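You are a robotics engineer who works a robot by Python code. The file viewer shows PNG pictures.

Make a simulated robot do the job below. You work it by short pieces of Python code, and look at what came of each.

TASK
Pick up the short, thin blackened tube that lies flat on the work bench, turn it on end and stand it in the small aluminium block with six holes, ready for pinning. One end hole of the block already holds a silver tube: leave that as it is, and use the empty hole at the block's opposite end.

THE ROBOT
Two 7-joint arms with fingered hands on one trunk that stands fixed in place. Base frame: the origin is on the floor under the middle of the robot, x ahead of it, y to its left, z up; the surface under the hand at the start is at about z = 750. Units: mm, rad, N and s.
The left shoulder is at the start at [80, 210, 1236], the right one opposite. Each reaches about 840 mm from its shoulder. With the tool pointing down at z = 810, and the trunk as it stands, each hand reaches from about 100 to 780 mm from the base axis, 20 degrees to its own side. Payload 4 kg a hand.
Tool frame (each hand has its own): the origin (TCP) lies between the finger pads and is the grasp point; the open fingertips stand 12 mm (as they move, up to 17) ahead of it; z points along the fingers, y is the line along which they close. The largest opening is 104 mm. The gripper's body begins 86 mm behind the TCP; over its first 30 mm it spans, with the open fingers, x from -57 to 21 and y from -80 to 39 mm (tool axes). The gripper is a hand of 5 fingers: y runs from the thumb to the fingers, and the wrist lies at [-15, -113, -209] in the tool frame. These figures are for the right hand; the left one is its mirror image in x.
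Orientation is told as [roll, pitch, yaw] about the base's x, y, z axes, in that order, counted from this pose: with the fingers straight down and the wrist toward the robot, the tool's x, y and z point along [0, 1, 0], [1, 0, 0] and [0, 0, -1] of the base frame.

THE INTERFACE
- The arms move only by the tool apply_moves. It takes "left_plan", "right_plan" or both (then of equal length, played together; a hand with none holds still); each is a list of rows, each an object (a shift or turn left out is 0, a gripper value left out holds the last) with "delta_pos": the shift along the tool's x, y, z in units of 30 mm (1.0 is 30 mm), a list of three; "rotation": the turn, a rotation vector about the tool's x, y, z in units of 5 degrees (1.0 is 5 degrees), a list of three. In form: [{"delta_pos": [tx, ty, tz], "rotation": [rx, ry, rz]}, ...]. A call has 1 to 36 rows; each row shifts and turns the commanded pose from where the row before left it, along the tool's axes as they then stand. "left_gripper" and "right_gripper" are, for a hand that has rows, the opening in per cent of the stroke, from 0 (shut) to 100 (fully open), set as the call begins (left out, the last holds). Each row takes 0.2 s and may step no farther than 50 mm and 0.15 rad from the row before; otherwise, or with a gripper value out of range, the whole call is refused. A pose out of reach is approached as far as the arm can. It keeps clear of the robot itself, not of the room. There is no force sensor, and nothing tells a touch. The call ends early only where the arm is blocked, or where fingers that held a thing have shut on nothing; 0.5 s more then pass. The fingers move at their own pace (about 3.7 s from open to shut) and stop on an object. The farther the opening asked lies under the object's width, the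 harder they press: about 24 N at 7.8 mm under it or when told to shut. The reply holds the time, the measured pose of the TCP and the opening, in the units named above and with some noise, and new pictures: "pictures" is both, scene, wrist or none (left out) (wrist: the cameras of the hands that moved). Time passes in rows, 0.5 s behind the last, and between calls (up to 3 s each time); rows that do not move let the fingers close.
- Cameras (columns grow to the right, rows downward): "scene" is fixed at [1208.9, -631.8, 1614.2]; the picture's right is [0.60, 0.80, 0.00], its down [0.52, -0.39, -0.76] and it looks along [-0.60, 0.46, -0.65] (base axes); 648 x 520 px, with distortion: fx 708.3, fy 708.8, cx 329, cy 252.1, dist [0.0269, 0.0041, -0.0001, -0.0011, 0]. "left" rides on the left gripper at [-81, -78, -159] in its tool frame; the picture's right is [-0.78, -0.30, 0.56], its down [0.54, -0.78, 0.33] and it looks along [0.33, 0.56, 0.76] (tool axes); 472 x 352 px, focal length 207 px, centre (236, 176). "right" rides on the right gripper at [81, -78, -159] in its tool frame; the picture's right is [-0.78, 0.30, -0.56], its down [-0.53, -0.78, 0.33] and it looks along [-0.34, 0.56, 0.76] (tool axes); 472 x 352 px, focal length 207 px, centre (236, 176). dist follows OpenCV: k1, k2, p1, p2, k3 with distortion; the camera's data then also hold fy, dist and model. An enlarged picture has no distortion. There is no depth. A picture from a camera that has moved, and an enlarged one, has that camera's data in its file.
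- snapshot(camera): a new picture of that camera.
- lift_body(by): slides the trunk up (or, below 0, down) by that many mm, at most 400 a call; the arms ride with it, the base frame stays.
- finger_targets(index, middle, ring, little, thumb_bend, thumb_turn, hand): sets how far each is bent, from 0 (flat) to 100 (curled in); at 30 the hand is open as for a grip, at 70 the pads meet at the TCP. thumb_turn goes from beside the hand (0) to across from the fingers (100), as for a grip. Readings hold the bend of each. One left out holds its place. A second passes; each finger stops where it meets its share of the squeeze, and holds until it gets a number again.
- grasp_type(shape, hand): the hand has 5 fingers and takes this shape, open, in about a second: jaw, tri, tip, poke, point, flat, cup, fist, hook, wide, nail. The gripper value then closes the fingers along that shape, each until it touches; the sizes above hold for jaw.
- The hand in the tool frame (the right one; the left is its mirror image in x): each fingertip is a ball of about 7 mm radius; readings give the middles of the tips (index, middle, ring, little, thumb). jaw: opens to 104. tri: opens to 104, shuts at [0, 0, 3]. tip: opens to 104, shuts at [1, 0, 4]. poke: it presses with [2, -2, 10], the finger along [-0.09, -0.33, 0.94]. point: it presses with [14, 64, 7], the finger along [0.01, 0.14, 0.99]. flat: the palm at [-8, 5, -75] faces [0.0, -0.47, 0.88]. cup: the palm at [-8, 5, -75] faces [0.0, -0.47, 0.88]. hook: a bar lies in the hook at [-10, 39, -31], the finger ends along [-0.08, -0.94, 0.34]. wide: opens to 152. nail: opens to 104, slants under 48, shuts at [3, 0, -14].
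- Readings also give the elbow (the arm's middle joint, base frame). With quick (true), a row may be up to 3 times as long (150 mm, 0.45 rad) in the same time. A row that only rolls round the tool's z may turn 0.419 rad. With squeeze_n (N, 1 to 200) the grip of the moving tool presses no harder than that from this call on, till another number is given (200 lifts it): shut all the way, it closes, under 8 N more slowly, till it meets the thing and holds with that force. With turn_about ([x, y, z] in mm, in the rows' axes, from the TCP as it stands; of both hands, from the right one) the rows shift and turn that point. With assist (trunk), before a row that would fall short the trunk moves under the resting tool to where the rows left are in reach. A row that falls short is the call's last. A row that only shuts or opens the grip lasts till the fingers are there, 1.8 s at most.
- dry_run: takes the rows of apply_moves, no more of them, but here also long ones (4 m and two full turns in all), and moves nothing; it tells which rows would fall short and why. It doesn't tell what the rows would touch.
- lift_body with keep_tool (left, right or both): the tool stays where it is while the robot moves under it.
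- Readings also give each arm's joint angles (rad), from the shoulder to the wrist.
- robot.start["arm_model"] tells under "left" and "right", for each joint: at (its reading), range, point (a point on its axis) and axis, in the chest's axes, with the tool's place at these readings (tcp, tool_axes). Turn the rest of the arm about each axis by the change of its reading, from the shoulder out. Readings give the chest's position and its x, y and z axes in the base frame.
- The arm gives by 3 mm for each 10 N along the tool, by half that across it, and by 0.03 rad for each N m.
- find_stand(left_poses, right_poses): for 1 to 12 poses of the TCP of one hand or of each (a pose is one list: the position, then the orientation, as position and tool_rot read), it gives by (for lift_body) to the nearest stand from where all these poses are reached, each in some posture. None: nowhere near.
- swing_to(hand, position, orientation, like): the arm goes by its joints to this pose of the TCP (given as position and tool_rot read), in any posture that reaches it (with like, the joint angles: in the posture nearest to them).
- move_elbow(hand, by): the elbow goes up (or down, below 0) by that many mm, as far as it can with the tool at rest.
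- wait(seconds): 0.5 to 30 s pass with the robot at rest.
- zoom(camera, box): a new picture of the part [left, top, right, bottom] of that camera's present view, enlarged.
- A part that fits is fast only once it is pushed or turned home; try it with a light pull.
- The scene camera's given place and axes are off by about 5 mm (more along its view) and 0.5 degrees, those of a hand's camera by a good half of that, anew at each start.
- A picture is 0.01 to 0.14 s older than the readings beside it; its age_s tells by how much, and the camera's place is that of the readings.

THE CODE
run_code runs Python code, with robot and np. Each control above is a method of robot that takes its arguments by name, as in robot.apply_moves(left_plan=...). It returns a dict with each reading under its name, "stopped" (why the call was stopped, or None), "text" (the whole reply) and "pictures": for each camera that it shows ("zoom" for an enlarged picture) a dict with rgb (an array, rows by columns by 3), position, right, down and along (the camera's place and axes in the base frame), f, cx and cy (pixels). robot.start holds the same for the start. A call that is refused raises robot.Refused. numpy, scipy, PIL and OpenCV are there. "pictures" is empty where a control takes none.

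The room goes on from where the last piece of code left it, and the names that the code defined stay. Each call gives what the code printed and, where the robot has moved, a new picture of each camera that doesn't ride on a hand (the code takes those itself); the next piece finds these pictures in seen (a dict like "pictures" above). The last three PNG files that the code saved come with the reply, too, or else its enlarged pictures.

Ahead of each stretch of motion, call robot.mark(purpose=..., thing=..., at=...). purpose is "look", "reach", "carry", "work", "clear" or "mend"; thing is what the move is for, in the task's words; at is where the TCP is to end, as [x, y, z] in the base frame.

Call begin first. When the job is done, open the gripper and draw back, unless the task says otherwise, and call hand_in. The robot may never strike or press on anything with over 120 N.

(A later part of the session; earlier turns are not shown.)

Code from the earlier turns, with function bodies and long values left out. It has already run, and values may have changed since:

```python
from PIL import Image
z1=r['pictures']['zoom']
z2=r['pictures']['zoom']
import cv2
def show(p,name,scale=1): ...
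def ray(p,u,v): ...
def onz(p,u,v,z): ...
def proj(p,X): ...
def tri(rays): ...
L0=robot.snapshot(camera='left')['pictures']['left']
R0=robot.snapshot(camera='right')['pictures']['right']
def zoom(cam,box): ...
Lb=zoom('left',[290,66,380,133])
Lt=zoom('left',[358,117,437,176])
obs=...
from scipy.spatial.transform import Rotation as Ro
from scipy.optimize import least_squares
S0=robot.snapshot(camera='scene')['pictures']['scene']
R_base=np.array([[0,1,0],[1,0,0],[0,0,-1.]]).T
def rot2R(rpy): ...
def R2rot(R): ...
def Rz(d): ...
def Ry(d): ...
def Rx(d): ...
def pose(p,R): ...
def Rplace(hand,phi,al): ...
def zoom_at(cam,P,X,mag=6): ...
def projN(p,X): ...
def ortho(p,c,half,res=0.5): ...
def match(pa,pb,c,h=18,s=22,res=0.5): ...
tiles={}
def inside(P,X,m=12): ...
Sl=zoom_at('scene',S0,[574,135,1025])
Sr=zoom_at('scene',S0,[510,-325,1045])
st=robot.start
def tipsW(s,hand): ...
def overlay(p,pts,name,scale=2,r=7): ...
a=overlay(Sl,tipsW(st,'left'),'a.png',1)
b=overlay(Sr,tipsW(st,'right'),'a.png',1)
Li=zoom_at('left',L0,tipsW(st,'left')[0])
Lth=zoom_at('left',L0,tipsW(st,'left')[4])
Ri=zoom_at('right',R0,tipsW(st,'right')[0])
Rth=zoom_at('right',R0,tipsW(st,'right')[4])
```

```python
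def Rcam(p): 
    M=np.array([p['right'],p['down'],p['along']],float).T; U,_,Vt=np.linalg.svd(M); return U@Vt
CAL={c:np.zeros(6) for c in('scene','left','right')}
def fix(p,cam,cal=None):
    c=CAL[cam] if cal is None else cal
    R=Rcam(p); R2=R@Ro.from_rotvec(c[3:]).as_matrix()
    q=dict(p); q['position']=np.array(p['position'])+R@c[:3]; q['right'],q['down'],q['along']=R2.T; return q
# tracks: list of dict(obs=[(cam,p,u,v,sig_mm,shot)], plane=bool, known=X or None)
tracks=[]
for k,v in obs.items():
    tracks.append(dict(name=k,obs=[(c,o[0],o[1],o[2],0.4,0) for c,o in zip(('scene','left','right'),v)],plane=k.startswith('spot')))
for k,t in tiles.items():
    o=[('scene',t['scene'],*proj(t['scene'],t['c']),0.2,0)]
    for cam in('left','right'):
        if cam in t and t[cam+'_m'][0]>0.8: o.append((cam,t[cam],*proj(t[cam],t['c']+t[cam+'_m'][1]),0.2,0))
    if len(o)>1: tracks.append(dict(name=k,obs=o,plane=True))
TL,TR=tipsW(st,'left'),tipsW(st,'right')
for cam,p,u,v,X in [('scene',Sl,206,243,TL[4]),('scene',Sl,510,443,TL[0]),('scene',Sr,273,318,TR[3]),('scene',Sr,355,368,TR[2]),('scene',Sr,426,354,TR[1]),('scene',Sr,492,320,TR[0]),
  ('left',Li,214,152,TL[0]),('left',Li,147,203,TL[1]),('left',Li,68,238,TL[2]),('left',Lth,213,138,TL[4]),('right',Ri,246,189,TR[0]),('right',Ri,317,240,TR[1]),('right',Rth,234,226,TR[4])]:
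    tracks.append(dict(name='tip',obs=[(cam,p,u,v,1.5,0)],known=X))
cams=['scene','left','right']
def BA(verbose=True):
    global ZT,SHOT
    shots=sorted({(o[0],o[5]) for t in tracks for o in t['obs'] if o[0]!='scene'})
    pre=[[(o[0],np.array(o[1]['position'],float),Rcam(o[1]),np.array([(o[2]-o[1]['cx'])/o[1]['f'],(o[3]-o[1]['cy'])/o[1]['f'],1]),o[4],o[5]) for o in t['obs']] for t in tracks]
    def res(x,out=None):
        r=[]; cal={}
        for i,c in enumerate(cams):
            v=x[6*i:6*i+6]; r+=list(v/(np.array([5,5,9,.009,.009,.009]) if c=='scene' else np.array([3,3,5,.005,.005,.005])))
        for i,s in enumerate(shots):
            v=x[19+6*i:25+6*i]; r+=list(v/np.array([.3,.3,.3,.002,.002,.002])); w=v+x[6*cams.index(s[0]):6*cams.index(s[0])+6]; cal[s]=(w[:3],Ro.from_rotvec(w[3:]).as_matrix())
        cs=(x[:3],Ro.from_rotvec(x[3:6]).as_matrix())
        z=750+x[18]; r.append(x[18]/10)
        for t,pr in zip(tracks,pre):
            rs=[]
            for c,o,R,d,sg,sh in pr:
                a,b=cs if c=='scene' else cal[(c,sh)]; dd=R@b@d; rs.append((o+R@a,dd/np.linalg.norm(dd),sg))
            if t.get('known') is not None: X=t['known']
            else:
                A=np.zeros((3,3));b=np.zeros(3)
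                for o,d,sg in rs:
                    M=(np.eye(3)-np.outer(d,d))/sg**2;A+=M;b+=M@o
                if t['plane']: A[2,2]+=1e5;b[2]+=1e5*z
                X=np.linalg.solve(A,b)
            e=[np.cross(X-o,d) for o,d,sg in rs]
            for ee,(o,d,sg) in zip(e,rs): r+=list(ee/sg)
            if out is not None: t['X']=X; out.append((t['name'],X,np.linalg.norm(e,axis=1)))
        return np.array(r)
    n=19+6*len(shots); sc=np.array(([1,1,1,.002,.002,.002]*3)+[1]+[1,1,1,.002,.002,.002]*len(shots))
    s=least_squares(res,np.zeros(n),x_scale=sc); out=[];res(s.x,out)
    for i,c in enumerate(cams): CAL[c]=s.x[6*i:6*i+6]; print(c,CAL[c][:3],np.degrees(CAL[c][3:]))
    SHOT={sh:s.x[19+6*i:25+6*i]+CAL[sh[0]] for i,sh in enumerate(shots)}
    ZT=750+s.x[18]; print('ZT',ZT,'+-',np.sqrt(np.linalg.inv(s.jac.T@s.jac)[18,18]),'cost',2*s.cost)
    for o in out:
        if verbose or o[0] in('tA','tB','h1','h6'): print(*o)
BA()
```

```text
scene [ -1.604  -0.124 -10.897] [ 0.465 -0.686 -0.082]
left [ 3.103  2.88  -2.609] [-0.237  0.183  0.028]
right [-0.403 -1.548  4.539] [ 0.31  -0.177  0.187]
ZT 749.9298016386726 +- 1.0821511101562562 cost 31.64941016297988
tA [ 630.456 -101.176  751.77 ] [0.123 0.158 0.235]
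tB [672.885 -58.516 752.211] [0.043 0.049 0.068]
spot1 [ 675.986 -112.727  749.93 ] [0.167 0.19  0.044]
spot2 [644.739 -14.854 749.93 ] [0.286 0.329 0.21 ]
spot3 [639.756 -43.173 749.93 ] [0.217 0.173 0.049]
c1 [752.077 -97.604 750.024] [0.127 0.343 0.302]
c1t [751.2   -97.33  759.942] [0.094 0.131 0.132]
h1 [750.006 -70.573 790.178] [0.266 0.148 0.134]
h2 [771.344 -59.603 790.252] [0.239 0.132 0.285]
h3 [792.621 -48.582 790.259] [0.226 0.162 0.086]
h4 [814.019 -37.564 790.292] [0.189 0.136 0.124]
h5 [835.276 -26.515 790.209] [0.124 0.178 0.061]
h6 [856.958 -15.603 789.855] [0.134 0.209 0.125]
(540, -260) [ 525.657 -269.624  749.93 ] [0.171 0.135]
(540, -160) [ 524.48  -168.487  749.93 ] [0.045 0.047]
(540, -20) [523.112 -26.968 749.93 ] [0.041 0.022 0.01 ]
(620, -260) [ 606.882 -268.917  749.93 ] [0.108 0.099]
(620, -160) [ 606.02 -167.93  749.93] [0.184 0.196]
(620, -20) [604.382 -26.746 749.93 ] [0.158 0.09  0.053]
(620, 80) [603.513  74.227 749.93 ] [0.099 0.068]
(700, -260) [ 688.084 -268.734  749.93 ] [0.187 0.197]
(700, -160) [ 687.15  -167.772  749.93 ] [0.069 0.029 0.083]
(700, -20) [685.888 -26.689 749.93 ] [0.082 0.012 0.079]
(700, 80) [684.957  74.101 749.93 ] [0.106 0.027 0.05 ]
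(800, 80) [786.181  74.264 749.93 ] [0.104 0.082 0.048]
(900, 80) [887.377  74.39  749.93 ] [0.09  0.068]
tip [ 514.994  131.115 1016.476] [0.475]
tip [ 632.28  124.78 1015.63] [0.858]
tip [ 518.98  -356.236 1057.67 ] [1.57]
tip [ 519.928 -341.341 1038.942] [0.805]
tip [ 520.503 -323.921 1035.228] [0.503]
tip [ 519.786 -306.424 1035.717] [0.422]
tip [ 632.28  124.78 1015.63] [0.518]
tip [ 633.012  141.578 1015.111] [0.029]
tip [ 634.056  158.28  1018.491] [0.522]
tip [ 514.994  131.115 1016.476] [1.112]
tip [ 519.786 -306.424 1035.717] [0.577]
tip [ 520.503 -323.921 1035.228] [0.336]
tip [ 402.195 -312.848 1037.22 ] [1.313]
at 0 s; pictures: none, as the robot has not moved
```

```python
AM=st['arm_model']
def FK(hand,q,by=0):
    m=AM[hand];R=np.eye(3);t=np.zeros(3);pts=[]
    for i in range(7):
        p=R@np.array(m['point'][i])+t;a=R@np.array(m['axis'][i]);pts.append(p)
        Q=Ro.from_rotvec(a/np.linalg.norm(a)*(q[i]-m['at'][i])).as_matrix()
        R=Q@R;t=Q@(t-p)+p
    C=np.array(st['chest axes']).T; c=np.array(st['chest position'])+[0,0,by]
    return C@(R@np.array(m['tcp'])+t)+c, C@R@np.array(m['tool_axes']).T, np.array(pts)@C.T+c
def IK(hand,p,R,by,q0):
    rg=np.array(AM[hand]['range'])
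    def f(q):
        a,b,_=FK(hand,q,by); return np.r_[(a-p),300*Ro.from_matrix(R.T@b).as_rotvec(),1.0*(q-q0)]
    s=least_squares(f,np.clip(q0,rg[:,0]+1e-3,rg[:,1]-1e-3),bounds=(rg[:,0],rg[:,1])); return s.x,np.linalg.norm(s.fun[:6])
def path(hand,keys,q):
    for (p0,R0_,b0),(p1,R1,b1) in zip(keys[:-1],keys[1:]):
        rv=Ro.from_matrix(R0_.T@R1).as_rotvec();em=0
        for s in np.linspace(0,1,9)[1:]:
            q,e=IK(hand,np.array(p0)*(1-s)+np.array(p1)*s,R0_@Ro.from_rotvec(rv*s).as_matrix(),b0*(1-s)+b1*s,q);em=max(em,e)
        pts=FK(hand,q,b1)[2]; print('  ',q,'err %.1f'%em,'elbow',pts[3].round(),'wrist',pts[5].round(),'turn',np.degrees(np.linalg.norm(rv)).round())
T={t['name']:t['X'] for t in tracks}
tA,tB,h1=T['tA'],T['tB'],T['h1']; td=(tB-tA);td[2]=0;td/=np.linalg.norm(td)
for by in(-150,-220):
 for al in (0,15):
  print('by',by,'al',al,'right')
  path('right',[(st['right_position'],R_base,0),(st['right_position'],R_base,by),(tB-12*td-[0,0,8],Rz(-45)@R_base@Ry(-al),by),(h1+[7,7,55],Rplace('right',45,al),by),(h1+[7,7,28],Rplace('right',45,al),by)],np.array(st['right_joint angles']))
  print('left')
  path('left',[(st['left_position'],R_base,0),(st['left_position'],R_base,by),(tA+12*td-[0,0,8],Rz(-45)@R_base@Ry(al),by),(h1+[8,-6,55],Rplace('left',-35,al),by),(h1+[8,-6,28],Rplace('left',-35,al),by)],np.array(st['left_joint angles']))
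Sh=zoom_at('scene',S0,[450,130,1200],3.5);show(Sh,'a.png',1.3)
Sh=zoom_at('scene',S0,[380,-310,1200],3);show(Sh,'b.png',1.3)
Hh=zoom_at('scene',S0,[765,-67.6,790],20);show(Hh,'c.png',1); print(Hh['f'],np.linalg.norm(h1-Hh['position']),(h1-Hh['position'])@Hh['along'])
```

```text
by -150 al 0 right
   [ 0.949  1.322 -0.595  1.829  1.06  -2.007  0.404] err 0.0 elbow [ 239. -450.  996.] wrist [ 348. -328. 1248.] turn 0.0
   [-0.106  1.145 -1.053  0.676  0.269 -1.476  1.511] err 0.0 elbow [ 350. -199.  953.] wrist [574.   3. 953.] turn 45.0
   [-0.291  0.613  0.234  0.906 -0.617  0.072  2.052] err 0.0 elbow [ 230. -161.  829.] wrist [ 529. -131.  830.] turn 90.0
   [-0.344  0.628  0.373  0.81  -0.612  0.175  1.959] err 0.0 elbow [ 230. -149.  832.] wrist [ 529. -131.  803.] turn 0.0
left
   [-0.313  1.184  0.199  1.507 -0.32  -2.007 -0.061] err 0.0 elbow [337. 123. 955.] wrist [ 460.  145. 1228.] turn 0.0
   [-0.483  0.977  0.208  0.71   0.118 -1.094 -0.494] err 0.0 elbow [290.  96. 902.] wrist [569.  -2. 953.] turn 45.0
   [-0.646  0.878  0.428  0.495  0.82   0.526  0.473] err 0.0 elbow [251.  71. 880.] wrist [522. -50. 830.] turn 126.0
   [-0.597  0.904  0.34   0.342  0.753  0.608  0.627] err 0.0 elbow [262.  79. 886.] wrist [522. -50. 803.] turn 0.0
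by -150 al 15 right
   [ 0.949  1.322 -0.595  1.829  1.06  -2.007  0.404] err 0.0 elbow [ 239. -450.  996.] wrist [ 348. -328. 1248.] turn 0.0
   [-0.425  1.335 -1.089  0.035  0.38  -1.397  1.296] err 3.2 elbow [ 352. -107. 1007.] wrist [609.  39. 951.] turn 47.0
   [ 0.212  0.735 -0.771  1.046 -0.396 -0.401  2.319] err 0.0 elbow [ 264. -264.  854.] wrist [ 531. -129.  885.] turn 90.0
   [ 0.167  0.699 -0.702  0.975 -0.533 -0.329  2.404] err 0.0 elbow [ 257. -253.  846.] wrist [ 531. -129.  858.] turn 0.0
left
   [-0.313  1.184  0.199  1.507 -0.32  -2.007 -0.061] err 0.0 elbow [337. 123. 955.] wrist [ 460.  145. 1228.] turn 0.0
   [-0.528  0.896  0.046  0.833 -0.065 -1.039 -0.375] err 0.0 elbow [272.  98. 883.] wrist [531. -40. 950.] turn 47.0
   [-0.89   1.246  1.772  0.678 -0.582  0.269  0.543] err 0.0 elbow [245. -24. 994.] wrist [524. -51. 885.] turn 126.0
   [-0.848  1.19   1.757  0.585 -0.579  0.326  0.569] err 0.0 elbow [251. -13. 978.] wrist [524. -51. 858.] turn 0.0
by -220 al 0 right
   [ 0.969  1.58  -0.588  1.668  1.241 -2.007  0.456] err 0.0 elbow [ 242. -464. 1002.] wrist [ 348. -328. 1248.] turn 0.0
   [-0.044  1.3   -1.2    0.776  0.473 -1.596  1.516] err 0.0 elbow [ 368. -216.  929.] wrist [574.   3. 953.] turn 45.0
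   [ 0.142  0.694 -0.586  1.096 -0.735 -0.266  2.655] err 0.0 elbow [ 257. -246.  775.] wrist [ 529. -131.  830.] turn 90.0
   [ 0.048  0.645 -0.417  1.031 -0.975 -0.178  2.787] err 0.0 elbow [ 246. -226.  765.] wrist [ 529. -131.  803.] turn 0.0
left
   [-0.462  1.45   0.412  1.37  -0.635 -2.007 -0.239] err 0.0 elbow [342.  71. 962.] wrist [ 460.  145. 1228.] turn 0.0
   [-0.615  1.1    0.542  0.808 -0.149 -1.262 -0.577] err 0.0 elbow [287.  52. 865.] wrist [569.  -2. 953.] turn 45.0
   [-0.854  0.982  0.953  0.746  0.569  0.311  0.267] err 0.0 elbow [228.  16. 840.] wrist [522. -50. 830.] turn 126.0
   [-0.803  0.94   0.856  0.666  0.547  0.373  0.385] err 0.0 elbow [233.  31. 829.] wrist [522. -50. 803.] turn 0.0
by -220 al 15 right
   [ 0.969  1.58  -0.588  1.668  1.241 -2.007  0.456] err 0.0 elbow [ 242. -464. 1002.] wrist [ 348. -328. 1248.] turn 0.0
   [-0.331  1.424 -1.268  0.23   0.557 -1.574  1.274] err 0.0 elbow [ 367. -132.  966.] wrist [612.  41. 950.] turn 47.0
   [ 0.322  0.895 -0.975  1.182 -0.16  -0.58   2.294] err 0.0 elbow [ 291. -298.  820.] wrist [ 531. -129.  885.] turn 90.0
   [ 0.307  0.846 -0.959  1.137 -0.246 -0.522  2.342] err 0.0 elbow [ 283. -291.  809.] wrist [ 531. -129.  858.] turn 0.0
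left
   [-0.462  1.45   0.412  1.37  -0.635 -2.007 -0.239] err 0.0 elbow [342.  71. 962.] wrist [ 460.  145. 1228.] turn 0.0
   [-0.676  1.007  0.38   0.926 -0.271 -1.195 -0.516] err 0.0 elbow [266.  52. 840.] wrist [531. -40. 950.] turn 47.0
   [-0.948  1.431  1.87   0.843 -0.711  0.181  0.496] err 0.0 elbow [239. -43. 980.] wrist [524. -51. 885.] turn 126.0
   [-0.931  1.362  1.846  0.79  -0.697  0.211  0.543] err 0.0 elbow [241. -38. 959.] wrist [524. -51. 858.] turn 0.0
10983.2 1097.5297202340487 1071.4361414948369
at 0 s; pictures: a.png, b.png, c.png
```

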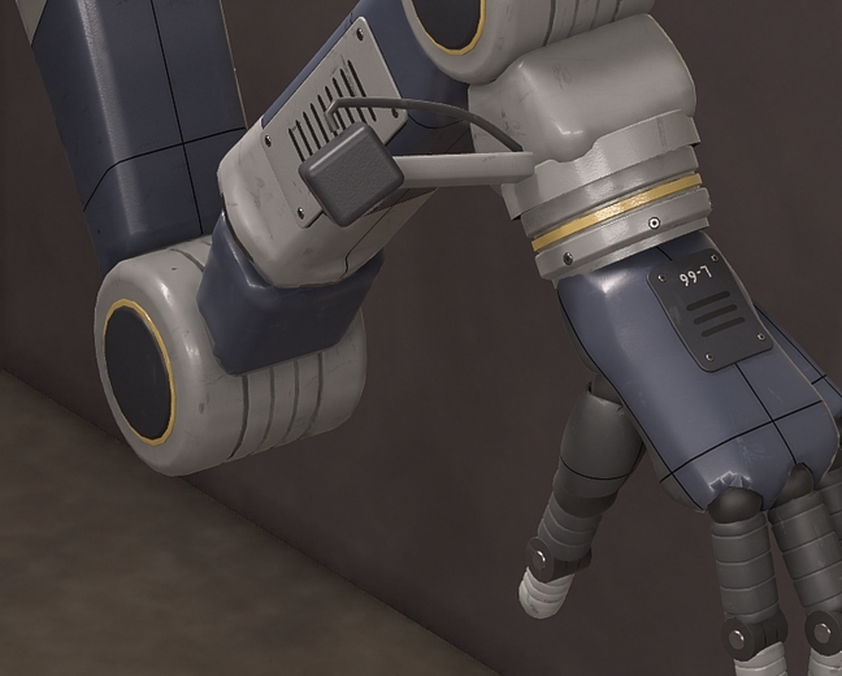

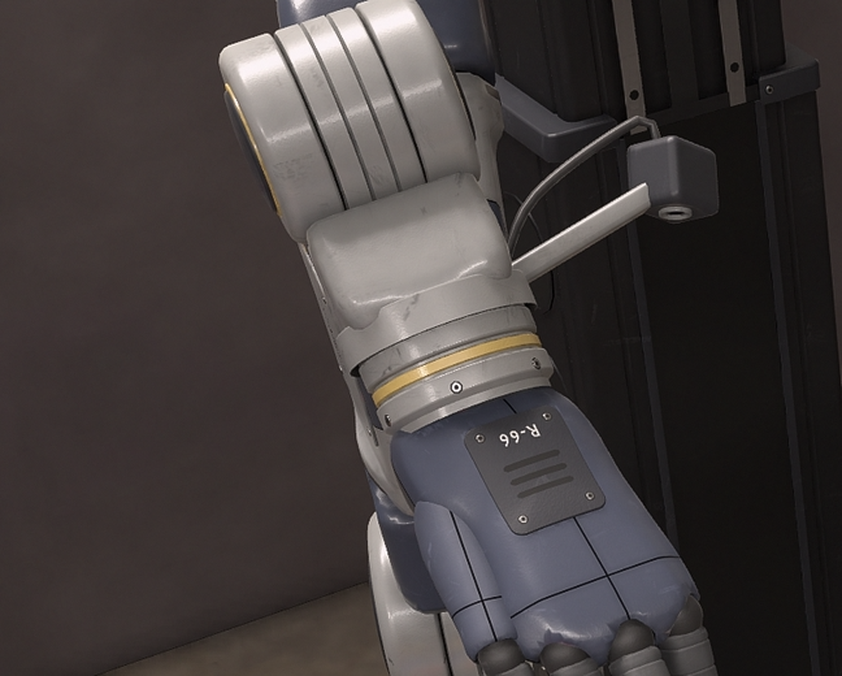

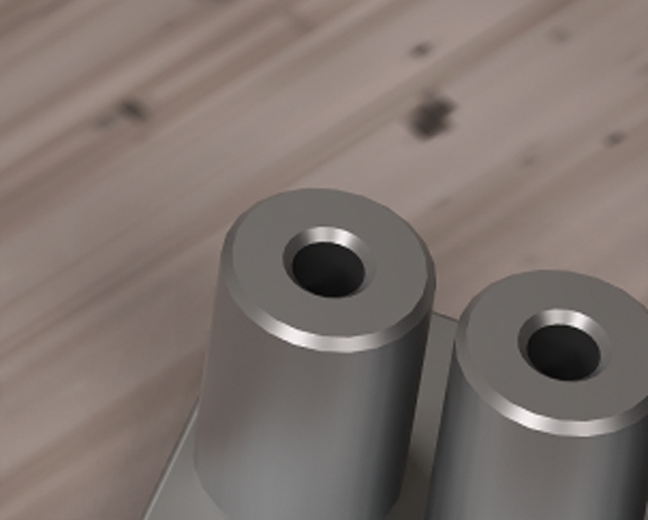

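```python
G=tA+13*td
robot.mark(purpose='reach',thing='blackened tube',at=[float(G[0]),float(G[1]),748.0])
r=robot.grasp_type(shape='nail',hand='left')
r=robot.lift_body(by=-130)
print(r['text']); cur=r
L1=robot.snapshot(camera='left')['pictures']['left'];R1=robot.snapshot(camera='right')['pictures']['right']
def zat(cam,P,X,mag=6):
    u,v=proj(fix(P,cam),X); H,W=P['rgb'].shape[:2]; w,h=W/mag,H/mag
    l=min(max(u-w/2,0),W-w); t=min(max(v-h/2,0),H-h)
    return zoom(cam,[l,t,l+w,t+h])
p=zat('scene',S0,np.array(r['left_position'])+[0,0,30],5);overlay(fix(p,'scene'),tipsW(r,'left'),'a.png',1.5)
overlay(fix(L1,'left'),list(tipsW(r,'left'))+[tA,tB,h1],'b.png',2,0)
overlay(fix(R1,'right'),[tA,tB,h1],'c.png',2,0);
```

```text
time: 3.0
left_position: [572.8, 130.3, 890.0]
left_tool_rot: [0.0, 0.003, -0.002]
left_finger_gap: 103.6
left_shape: nail
left_bend: [30.0, 93.0, 95.0, 96.0, 30.0, 97.0]
left_fingertips: [[-0.8, 57.0, 1.3], [8.2, -3.6, -46.9], [25.0, -7.1, -55.3], [36.2, -7.6, -62.2], [-0.4, -59.6, 1.8]]
left_joint angles: [-0.113, 0.74, -0.075, 1.628, -0.063, -1.73, 0.155]
left_elbow: [265.7, 191.6, 869.7]
right_position: [460.4, -313.6, 910.9]
right_tool_rot: [0.005, 0.002, -0.001]
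right_finger_gap: 103.7
right_shape: jaw
right_bend: [30.0, 30.0, 30.0, 30.0, 30.0, 97.0]
right_fingertips: [[6.6, 58.2, 3.5], [-10.9, 58.9, 3.9], [-28.3, 58.3, 0.1], [-43.1, 57.3, -18.7], [0.3, -59.4, 2.2]]
right_joint angles: [0.38, 0.62, 0.042, 2.005, 0.25, -2.012, -0.243]
right_elbow: [225.4, -268.1, 851.6]
trunk travel left (down, up): [-481.0, 359.0]
chest position: [2.7, -0.3, 1106.1]
chest axes: [[1.0, 0.0, -0.0024], [0.0, 1.0, 0.0005], [0.0024, -0.0005, 1.0]]
at 3 s; pictures: scene, a.png, b.png, c.png
```

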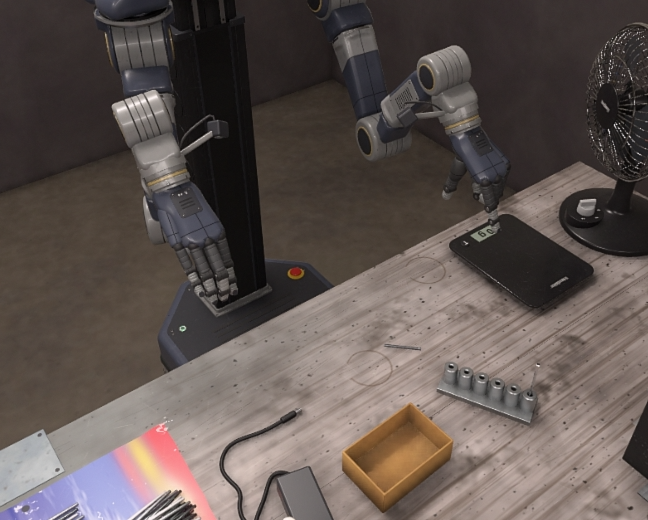

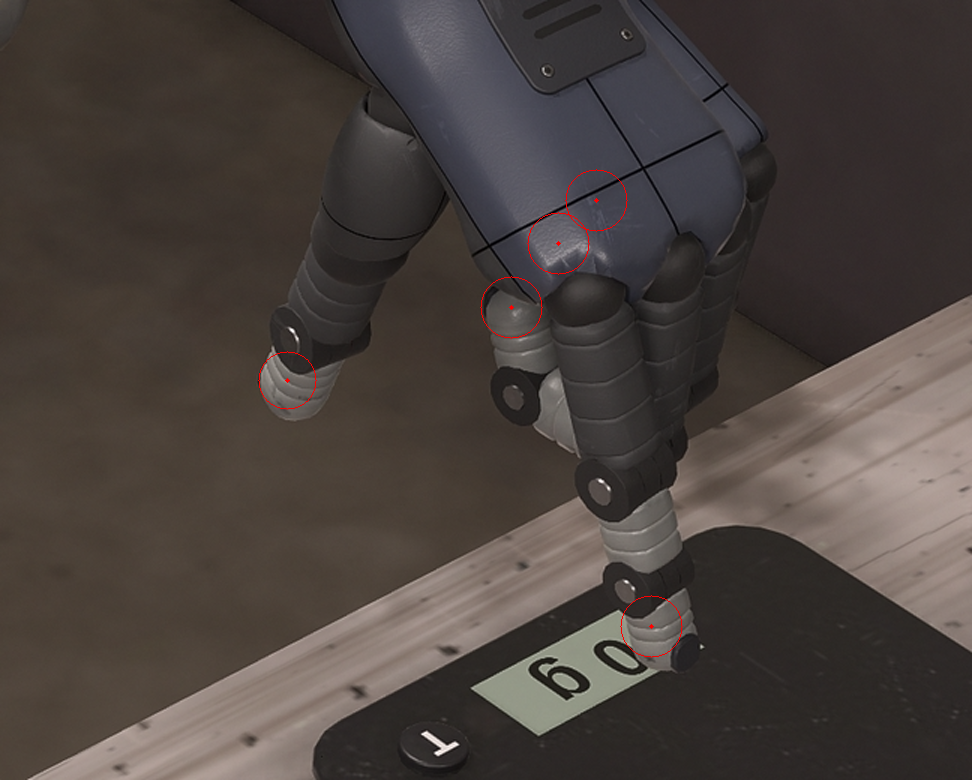

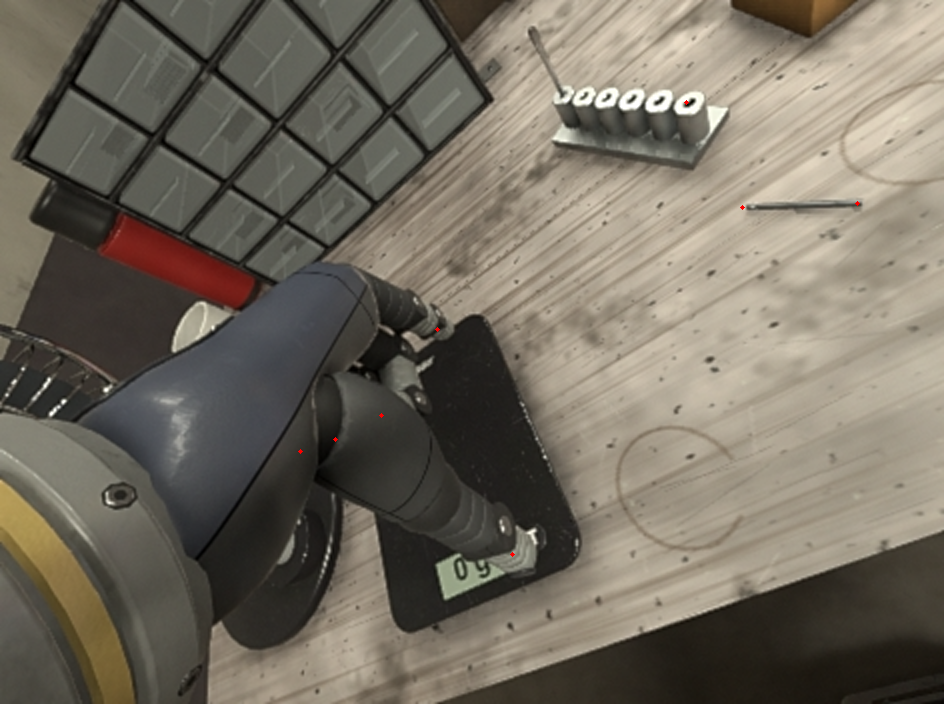

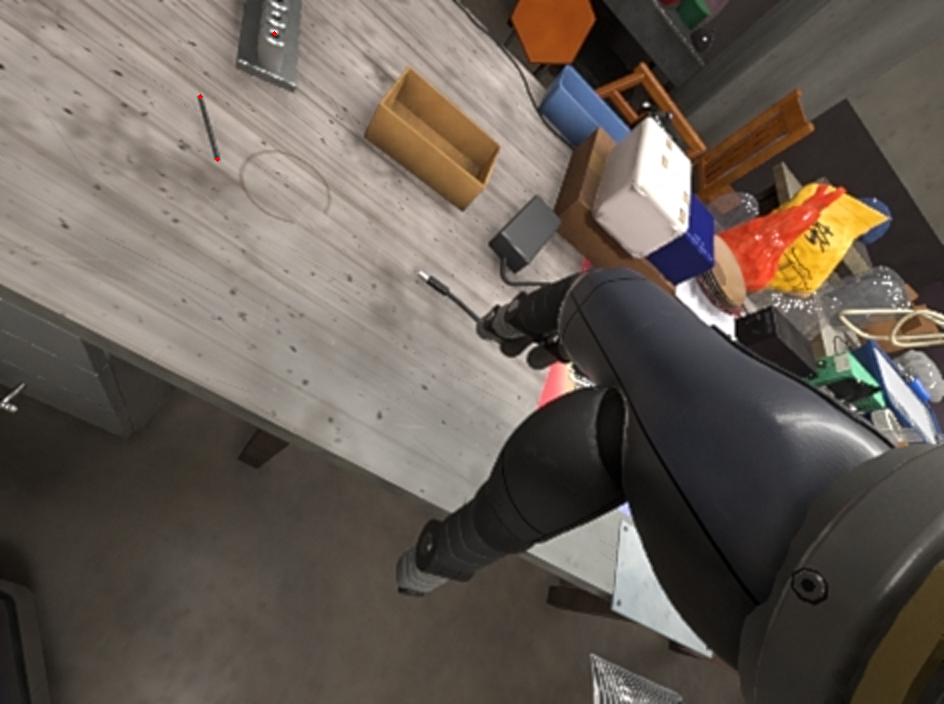

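```python
def add_shot(cam,P,sh,mag=5):
    n=0
    for t in tracks:
        if t['name'] in tiles and inside(fix(P,cam),t['X'],20):
            X=t['X'];d=(X-P['position'])@P['along']
            if d<50: continue
            p=zat(cam,P,X,min(mag,d/60)); m,dx=match(fix(tiles[t['name']]['scene'],'scene'),fix(p,cam),X,s=6)
            if m>0.8: t['obs'].append((cam,p,*proj(fix(p,cam),X+dx),0.2,sh)); n+=1; print(cam,t['name'],round(m,2),dx)
    return n
add_shot('left',L1,1);add_shot('right',R1,1);BA(False)
T={t['name']:t['X'] for t in tracks}; tA,tB,h1=T['tA'],T['tB'],T['h1']; td=(tB-tA);td[2]=0;td/=np.linalg.norm(td)
def here(r): return np.array(r['left_position']),rot2R(r['left_tool_rot'])
def rows_from(p,R,poses):
    rows=[]
    for p1,R1_ in poses:
        rows.append({'delta_pos':(R.T@(p1-p)/30).tolist(),'rotation':(np.degrees(Ro.from_matrix(R.T@R1_).as_rotvec())/5).tolist()}); p,R=p1,R1_
    return rows
def ease(n): s=np.linspace(0,1,n+1)[1:]; return s*s*(3-2*s)
def line(p0,R0_,p1,R1_,n,ctrl=None):
    rv=Ro.from_matrix(R0_.T@R1_).as_rotvec(); c=(p0+p1)/2 if ctrl is None else np.array(ctrl)
    return [((1-s)**2*p0+2*s*(1-s)*c+s*s*p1,R0_@Ro.from_rotvec(rv*s).as_matrix()) for s in ease(n)]
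AL=12
az=np.degrees(np.arctan2(td[1],td[0])); Rg=Rz(az-90)@R_base@Ry(AL)
G=tA+13*td; G[2]=750
pg=G+[0,0,35]-Rg@np.array([-3,0,-12.])
p,R=here(cur); rows=rows_from(p,R,line(p,R,pg,Rg,16,ctrl=[625,-60,870]))
d=robot.dry_run(left_plan=rows);print(d['text'],az,pg)
```

```text
left (540, -20) 0.96 [-1.705 -1.846  0.   ]
left (620, -20) 0.98 [-1.534 -1.722  0.   ]
left (620, 80) 0.86 [-1.815 -1.694  0.   ]
left (700, -160) 0.96 [-1.599 -0.59   0.   ]
left (700, -20) 0.98 [-1.927 -1.46   0.   ]
left (700, 80) 0.96 [-1.94  -1.667  0.   ]
left (800, 80) 0.97 [-2.252 -1.522  0.   ]
left (900, 80) 0.99 [-2.624 -1.388  0.   ]
right (540, -260) 0.86 [0.228 0.436 0.   ]
right (540, -160) 0.98 [0.013 0.16  0.   ]
right (620, -260) 0.95 [0.152 0.231 0.   ]
right (620, -160) 0.98 [-0.015  0.268  0.   ]
right (620, -20) 0.97 [-0.188 -0.243  0.   ]
right (700, -260) 0.95 [0.234 0.123 0.   ]
right (700, -160) 0.99 [-0.015  0.137  0.   ]
right (700, -20) 0.97 [-0.369 -0.097  0.   ]
scene [ -1.472   0.674 -10.34 ] [ 0.502 -0.705 -0.074]
left [ 1.561  3.114 -1.785] [-0.152  0.298  0.018]
right [-0.065 -1.299  4.539] [ 0.3   -0.193  0.207]
ZT 750.0209584644998 +- 0.9475517350950071 cost 51.348484440245585
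tA [ 630.318 -101.499  751.907] [0.121 0.188 0.262]
tB [672.733 -58.842 752.321] [0.033 0.072 0.082]
h1 [749.868 -70.88  790.24 ] [0.309 0.208 0.134]
h6 [856.718 -15.957 789.881] [0.167 0.196 0.104]
every row is in reach
left fingertips at the last pose, as now bent (base frame): [[685.0, -129.0, 771.0], [640.0, -85.0, 821.0], [648.0, -73.0, 832.0], [654.0, -66.0, 841.0], [601.0, -45.0, 771.0]] 45.16246503751538 [643.312 -88.43  773.886]
at 3 s; pictures: scene, 089_zoom.png, 090_zoom.png, 091_zoom.png
```

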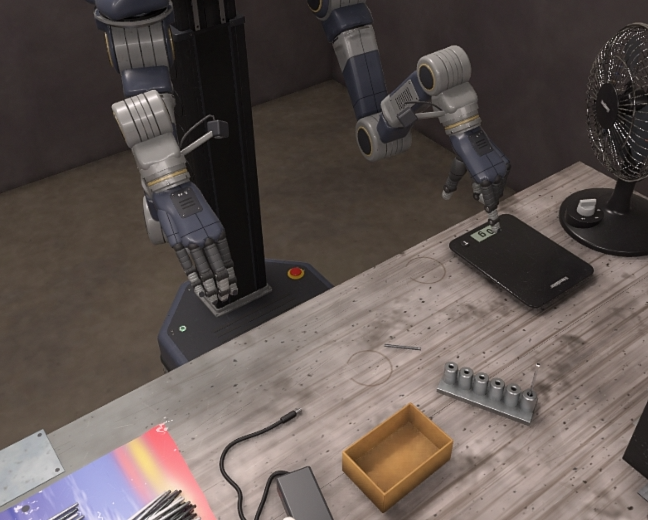

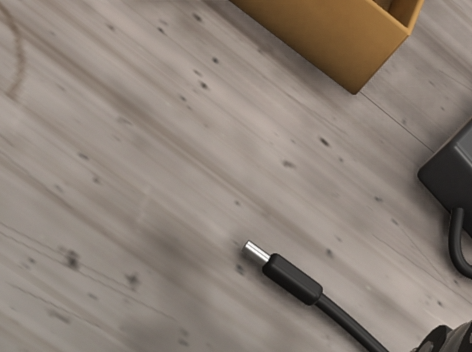

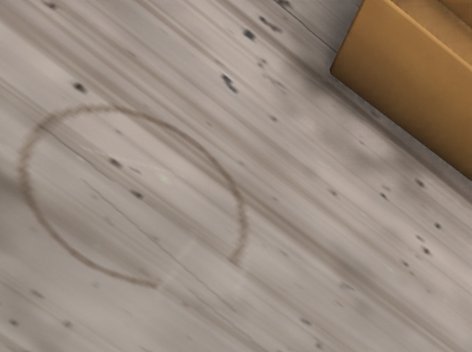

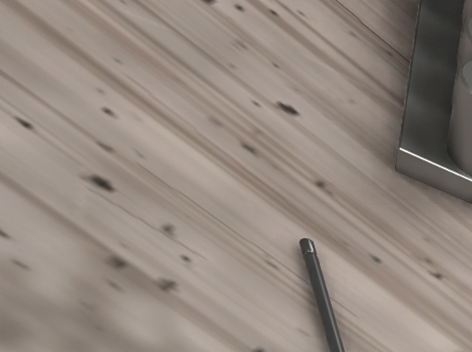

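```python
cur=robot.apply_moves(left_plan=rows,left_gripper=15); cmd=(pg.copy(),Rg.copy())
def rep(r):
    print(r['stopped'],{k:r[k] for k in r if k.startswith('left') or k in('time','chest position')})
rep(cur)
def look(X,ms=8,ml=5,mr=6,pts=None):
    global Lc,Rc,Zs,Zl,Zr
    Lc=robot.snapshot(camera='left')['pictures']['left'];Rc=robot.snapshot(camera='right')['pictures']['right']
    Zs=zat('scene',S0,X,ms);Zl=zat('left',Lc,X,ml);Zr=zat('right',Rc,X,mr)
    if pts is None: pts=list(tipsW(cur,'left')[[0,4]])
    overlay(fix(Zs,'scene'),pts,'a.png',1.5,0);overlay(fix(Zl,'left'),pts,'b.png',2,0);overlay(fix(Zr,'right'),pts,'c.png',2,0)
look(G+[5,5,20],ml=3.5,pts=list(tipsW(cur,'left')[[0,4]])+[tA,tB])
```

```text
None {'time': 6.7, 'left_position': [642.8, -89.1, 773.0], 'left_tool_rot': [0.214, -0.002, -0.78], 'left_finger_gap': 14.6, 'left_shape': 'nail', 'left_bend': [73.0, 93.0, 95.0, 96.0, 50.0, 100.0], 'left_fingertips': [[-2.9, 14.3, -12.8], [8.2, -3.6, -46.9], [25.0, -7.1, -55.3], [36.6, -8.2, -61.1], [-1.9, -16.5, -14.6]], 'left_joint angles': [-0.37, 0.93, -0.264, 0.831, 0.169, -1.063, -0.278], 'left_elbow': [297.0, 132.0, 914.0], "left joints allow a turn about the tool's z of": [0.698, -1.396], 'chest position': [3.3, -0.8, 1105.8]}
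at 7 s; pictures: scene, a.png, b.png, c.png
```

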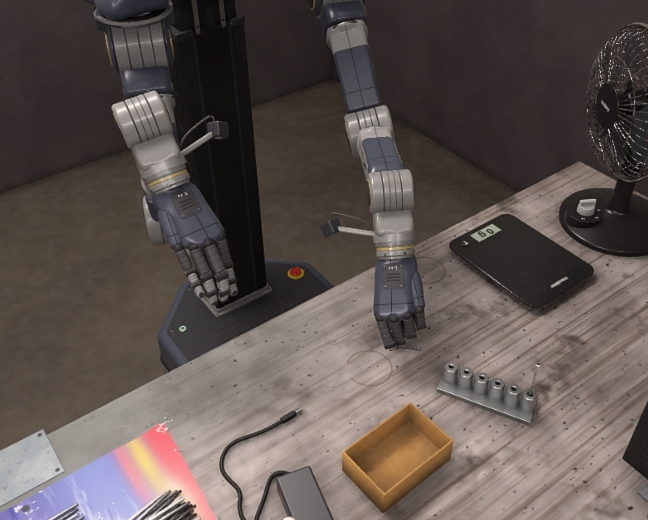

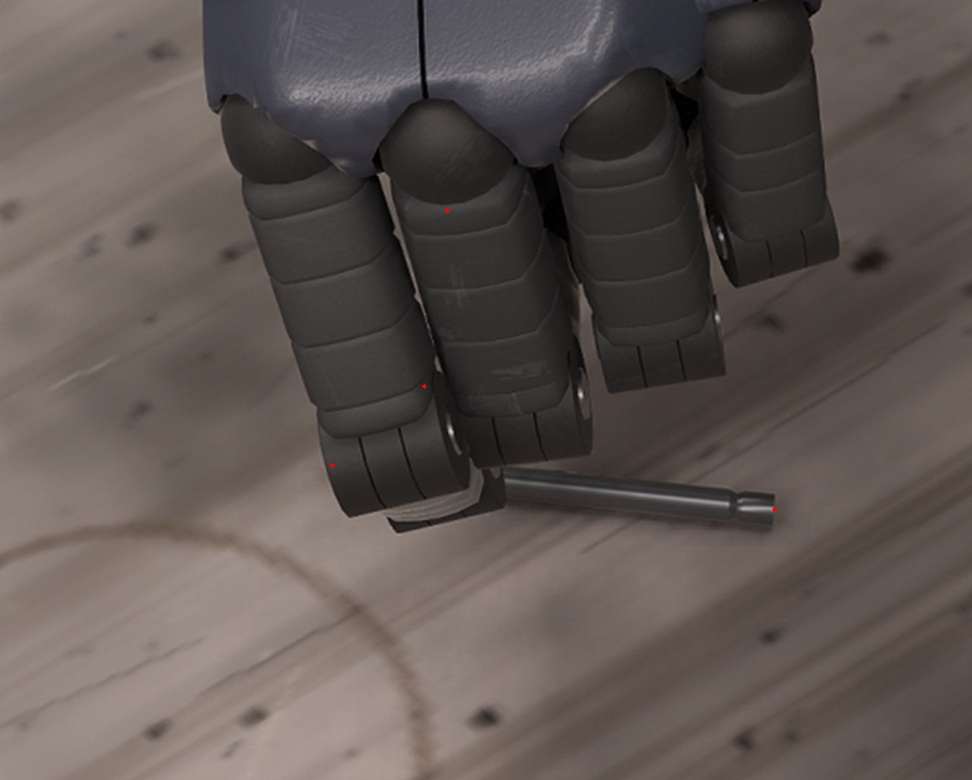

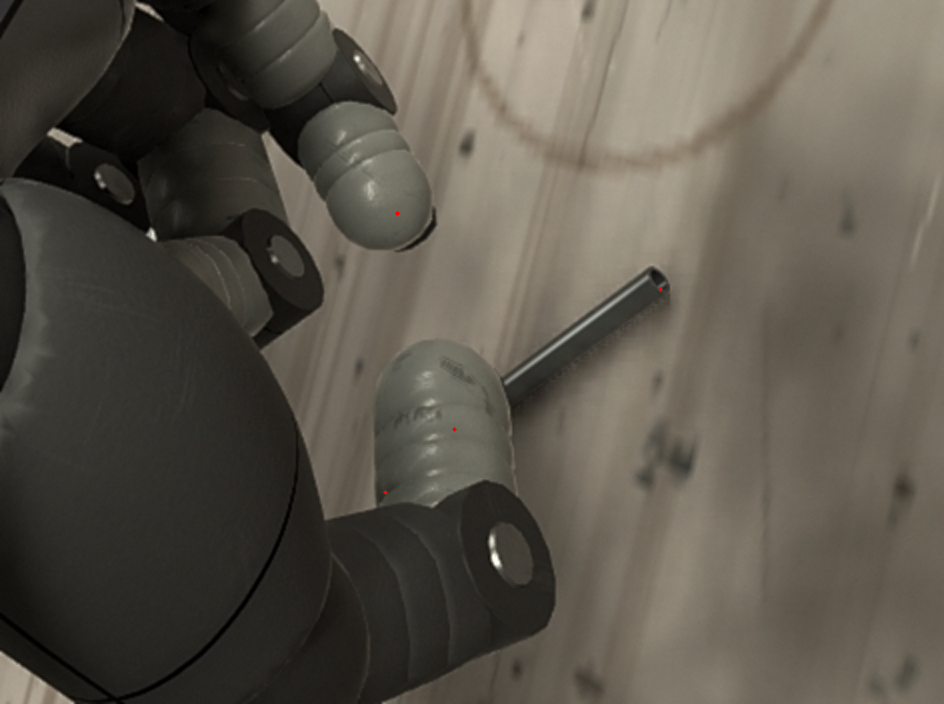

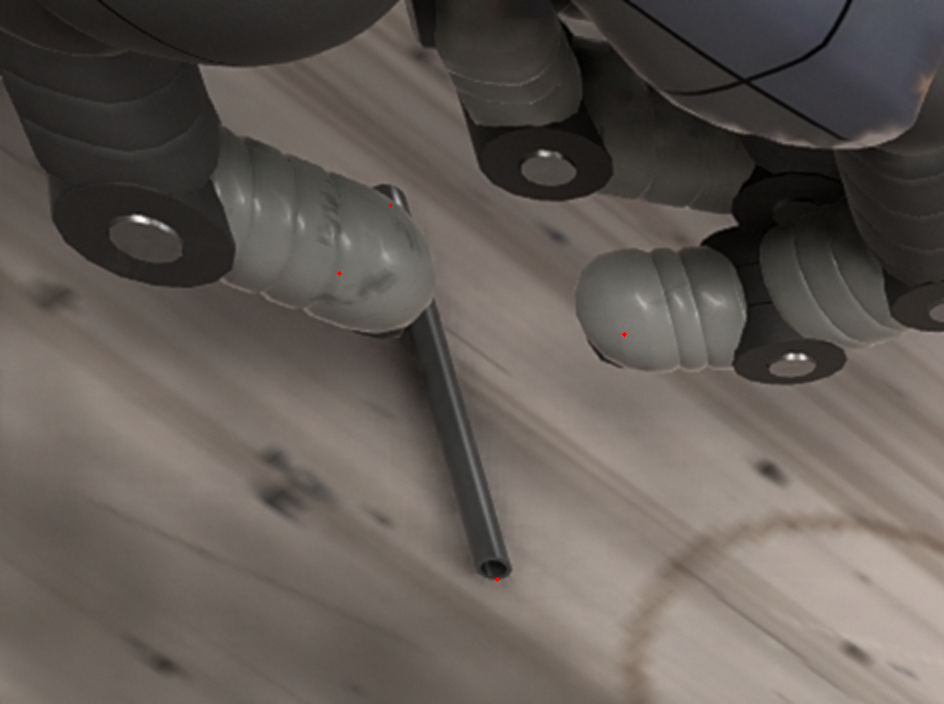

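```python
REF=[t['scene'] for t in tiles.values()]+[z1,z2]
def ref_for(X):
    best=max(REF,key=lambda p:(lambda u:min(u[0],648-u[0],u[1],520-u[1]))(proj(fix(p,'scene'),X))); return best
def locate(cam,P,grid,sh=None,h=12):
    O=[]
    for X in grid:
        X=np.array([X[0],X[1],ZT]); d=(X-P['position'])@P['along']
        if d<40 or not inside(fix(P,cam),X,12): continue
        p=zat(cam,P,X,max(1.5,min(6,d/45))); rf=ref_for(X); m,dx=match(fix(rf,'scene'),fix(p,cam),X,h=h,s=6)
        if m>0.82:
            u=proj(fix(p,cam),X+dx); O.append((p,u,X))
            if sh is not None: tracks.append(dict(name='g',plane=True,obs=[('scene',rf,*proj(fix(rf,'scene'),X),0.2,0),(cam,p,*u,0.2,sh)]))
    def f(c):
        r=list((c-CAL[cam])/np.array([1.5,1.5,1.5,.004,.004,.004]))
        for p,u,X in O:
            o,d=ray(fix(p,cam,c),*u); r+=list(np.cross(X-o,d)/0.15)
        return np.array(r)
    s=least_squares(f,CAL[cam],x_scale=[1,1,1,.002,.002,.002],loss='soft_l1')
    print(cam,len(O),'pts',s.x[:3],np.degrees(s.x[3:]),'rms',0.15*np.sqrt(np.mean(s.fun[6:]**2)*3) if O else None); return s.x
grid=[(x,y) for x in (570,610,650,690,730) for y in(-190,-150,-120,-70,-25)]
cl=locate('left',Lc,grid,2);cr=locate('right',Rc,grid,2)
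fl,fr=fix(Zl,'left',cl),fix(Zr,'right',cr)
p,R=here(cur); nrm=np.array([td[1],-td[0],0])
for n,a,b in [('index',(380,198),(630,305)),('thumb',(441,402),(372,266)),('A',(659,280),(494,568)),('thumbIP',(513,553),(146,240)),('indexDIP',(368,67),(790,366)),('midDIP',(287,257),(548,168))]:
    X,e=tri([ray(fl,a[0]/2,a[1]/2),ray(fr,b[0]/2,b[1]/2)]); print(n,X,np.round(e,2),'tool',R.T@(X-p),'along/across tube',round((X-tA)@td,1),round((X-tA)@nrm,1))
show(Lc,'a.png',2)
```

```text
left 15 pts [ 1.591  4.132 -2.287] [-0.244  0.33   0.025] rms 0.19089241220573253
right 15 pts [0.016 0.081 4.969] [ 0.315 -0.2    0.231] rms 0.12948536789787177
index [ 650.03  -103.165  787.295] [0.17 0.17] tool [ -1.772  15.06  -14.983] along/across tube 12.7 15.2
thumb [633.789 -81.272 783.04 ] [0.15 0.15] tool [  1.383 -11.891  -9.999] along/across tube 16.8 -11.8
A [ 630.118 -101.434  752.236] [0.02 0.02] tool [-21.693  -0.383  16.534] along/across tube -0.1 -0.2
thumbIP [609.262 -71.646 791.628] [0.01 0.01] tool [ -6.952 -36.081 -20.648] along/across tube 6.3 -36.0
indexDIP [ 658.602 -119.606  787.518] [0.05 0.05] tool [ -7.263  32.717 -16.369] along/across tube 7.1 32.8
midDIP [644.612 -94.273 803.579] [0.07 0.07] tool [  4.143   4.988 -30.383] along/across tube 15.2 5.0
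at 7 s; pictures: a.png
```

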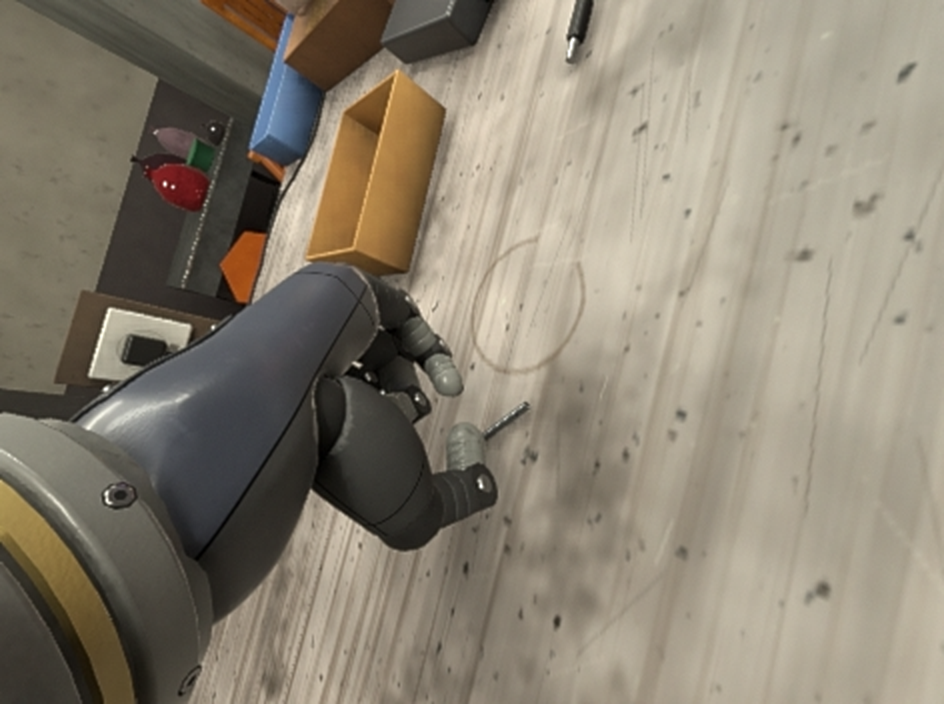

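```python
def go(poses,**kw):
    global cur,cmd
    rows=rows_from(*cmd,poses); cur=robot.apply_moves(left_plan=rows,**kw); cmd=(poses[-1][0].copy(),poses[-1][1].copy()); rep(cur)
    p,R=here(cur); print('cmd',cmd[0],'err',p-cmd[0],np.degrees(Ro.from_matrix(R@cmd[1].T).as_rotvec()))
c_before=fix(Lc,'left',cl); off=Rcam(c_before).T@(here(cur)[0]-c_before['position'])
def tcp_vis(): c=fix(Lc,'left',cl); return c['position']+Rcam(c)@off
print(tcp_vis())
go(line(*cmd,cmd[0]+[0,0,-27.5]-0.5*td,cmd[1],5))
look(G+[3,3,6],ml=4,pts=[])
cl=locate('left',Lc,grid); print(tcp_vis())
```

```text
[642.8 -89.1 773. ]
None {'time': 8.6, 'left_position': [643.2, -87.7, 745.0], 'left_tool_rot': [0.214, -0.002, -0.78], 'left_finger_gap': 14.7, 'left_shape': 'nail', 'left_bend': [73.0, 93.0, 95.0, 96.0, 50.0, 100.0], 'left_fingertips': [[-2.9, 14.3, -12.8], [8.2, -3.6, -46.9], [25.0, -7.1, -55.3], [36.6, -8.2, -61.1], [-1.9, -16.5, -14.6]], 'left_joint angles': [-0.374, 0.902, -0.264, 0.785, 0.166, -0.991, -0.279], 'left_elbow': [289.6, 133.5, 905.9], "left joints allow a turn about the tool's z of": [0.698, -1.222], 'chest position': [3.2, -0.8, 1105.8]}
cmd [642.96  -88.785 746.386] err [ 0.24   1.085 -1.386] [ 0.105 -0.265  0.147]
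left 12 pts [ 1.958  4.586 -2.224] [-0.159  0.317 -0.015] rms 0.22222382574888103
[641.901 -88.72  745.676]
at 9 s; pictures: scene, a.png, b.png, c.png
```

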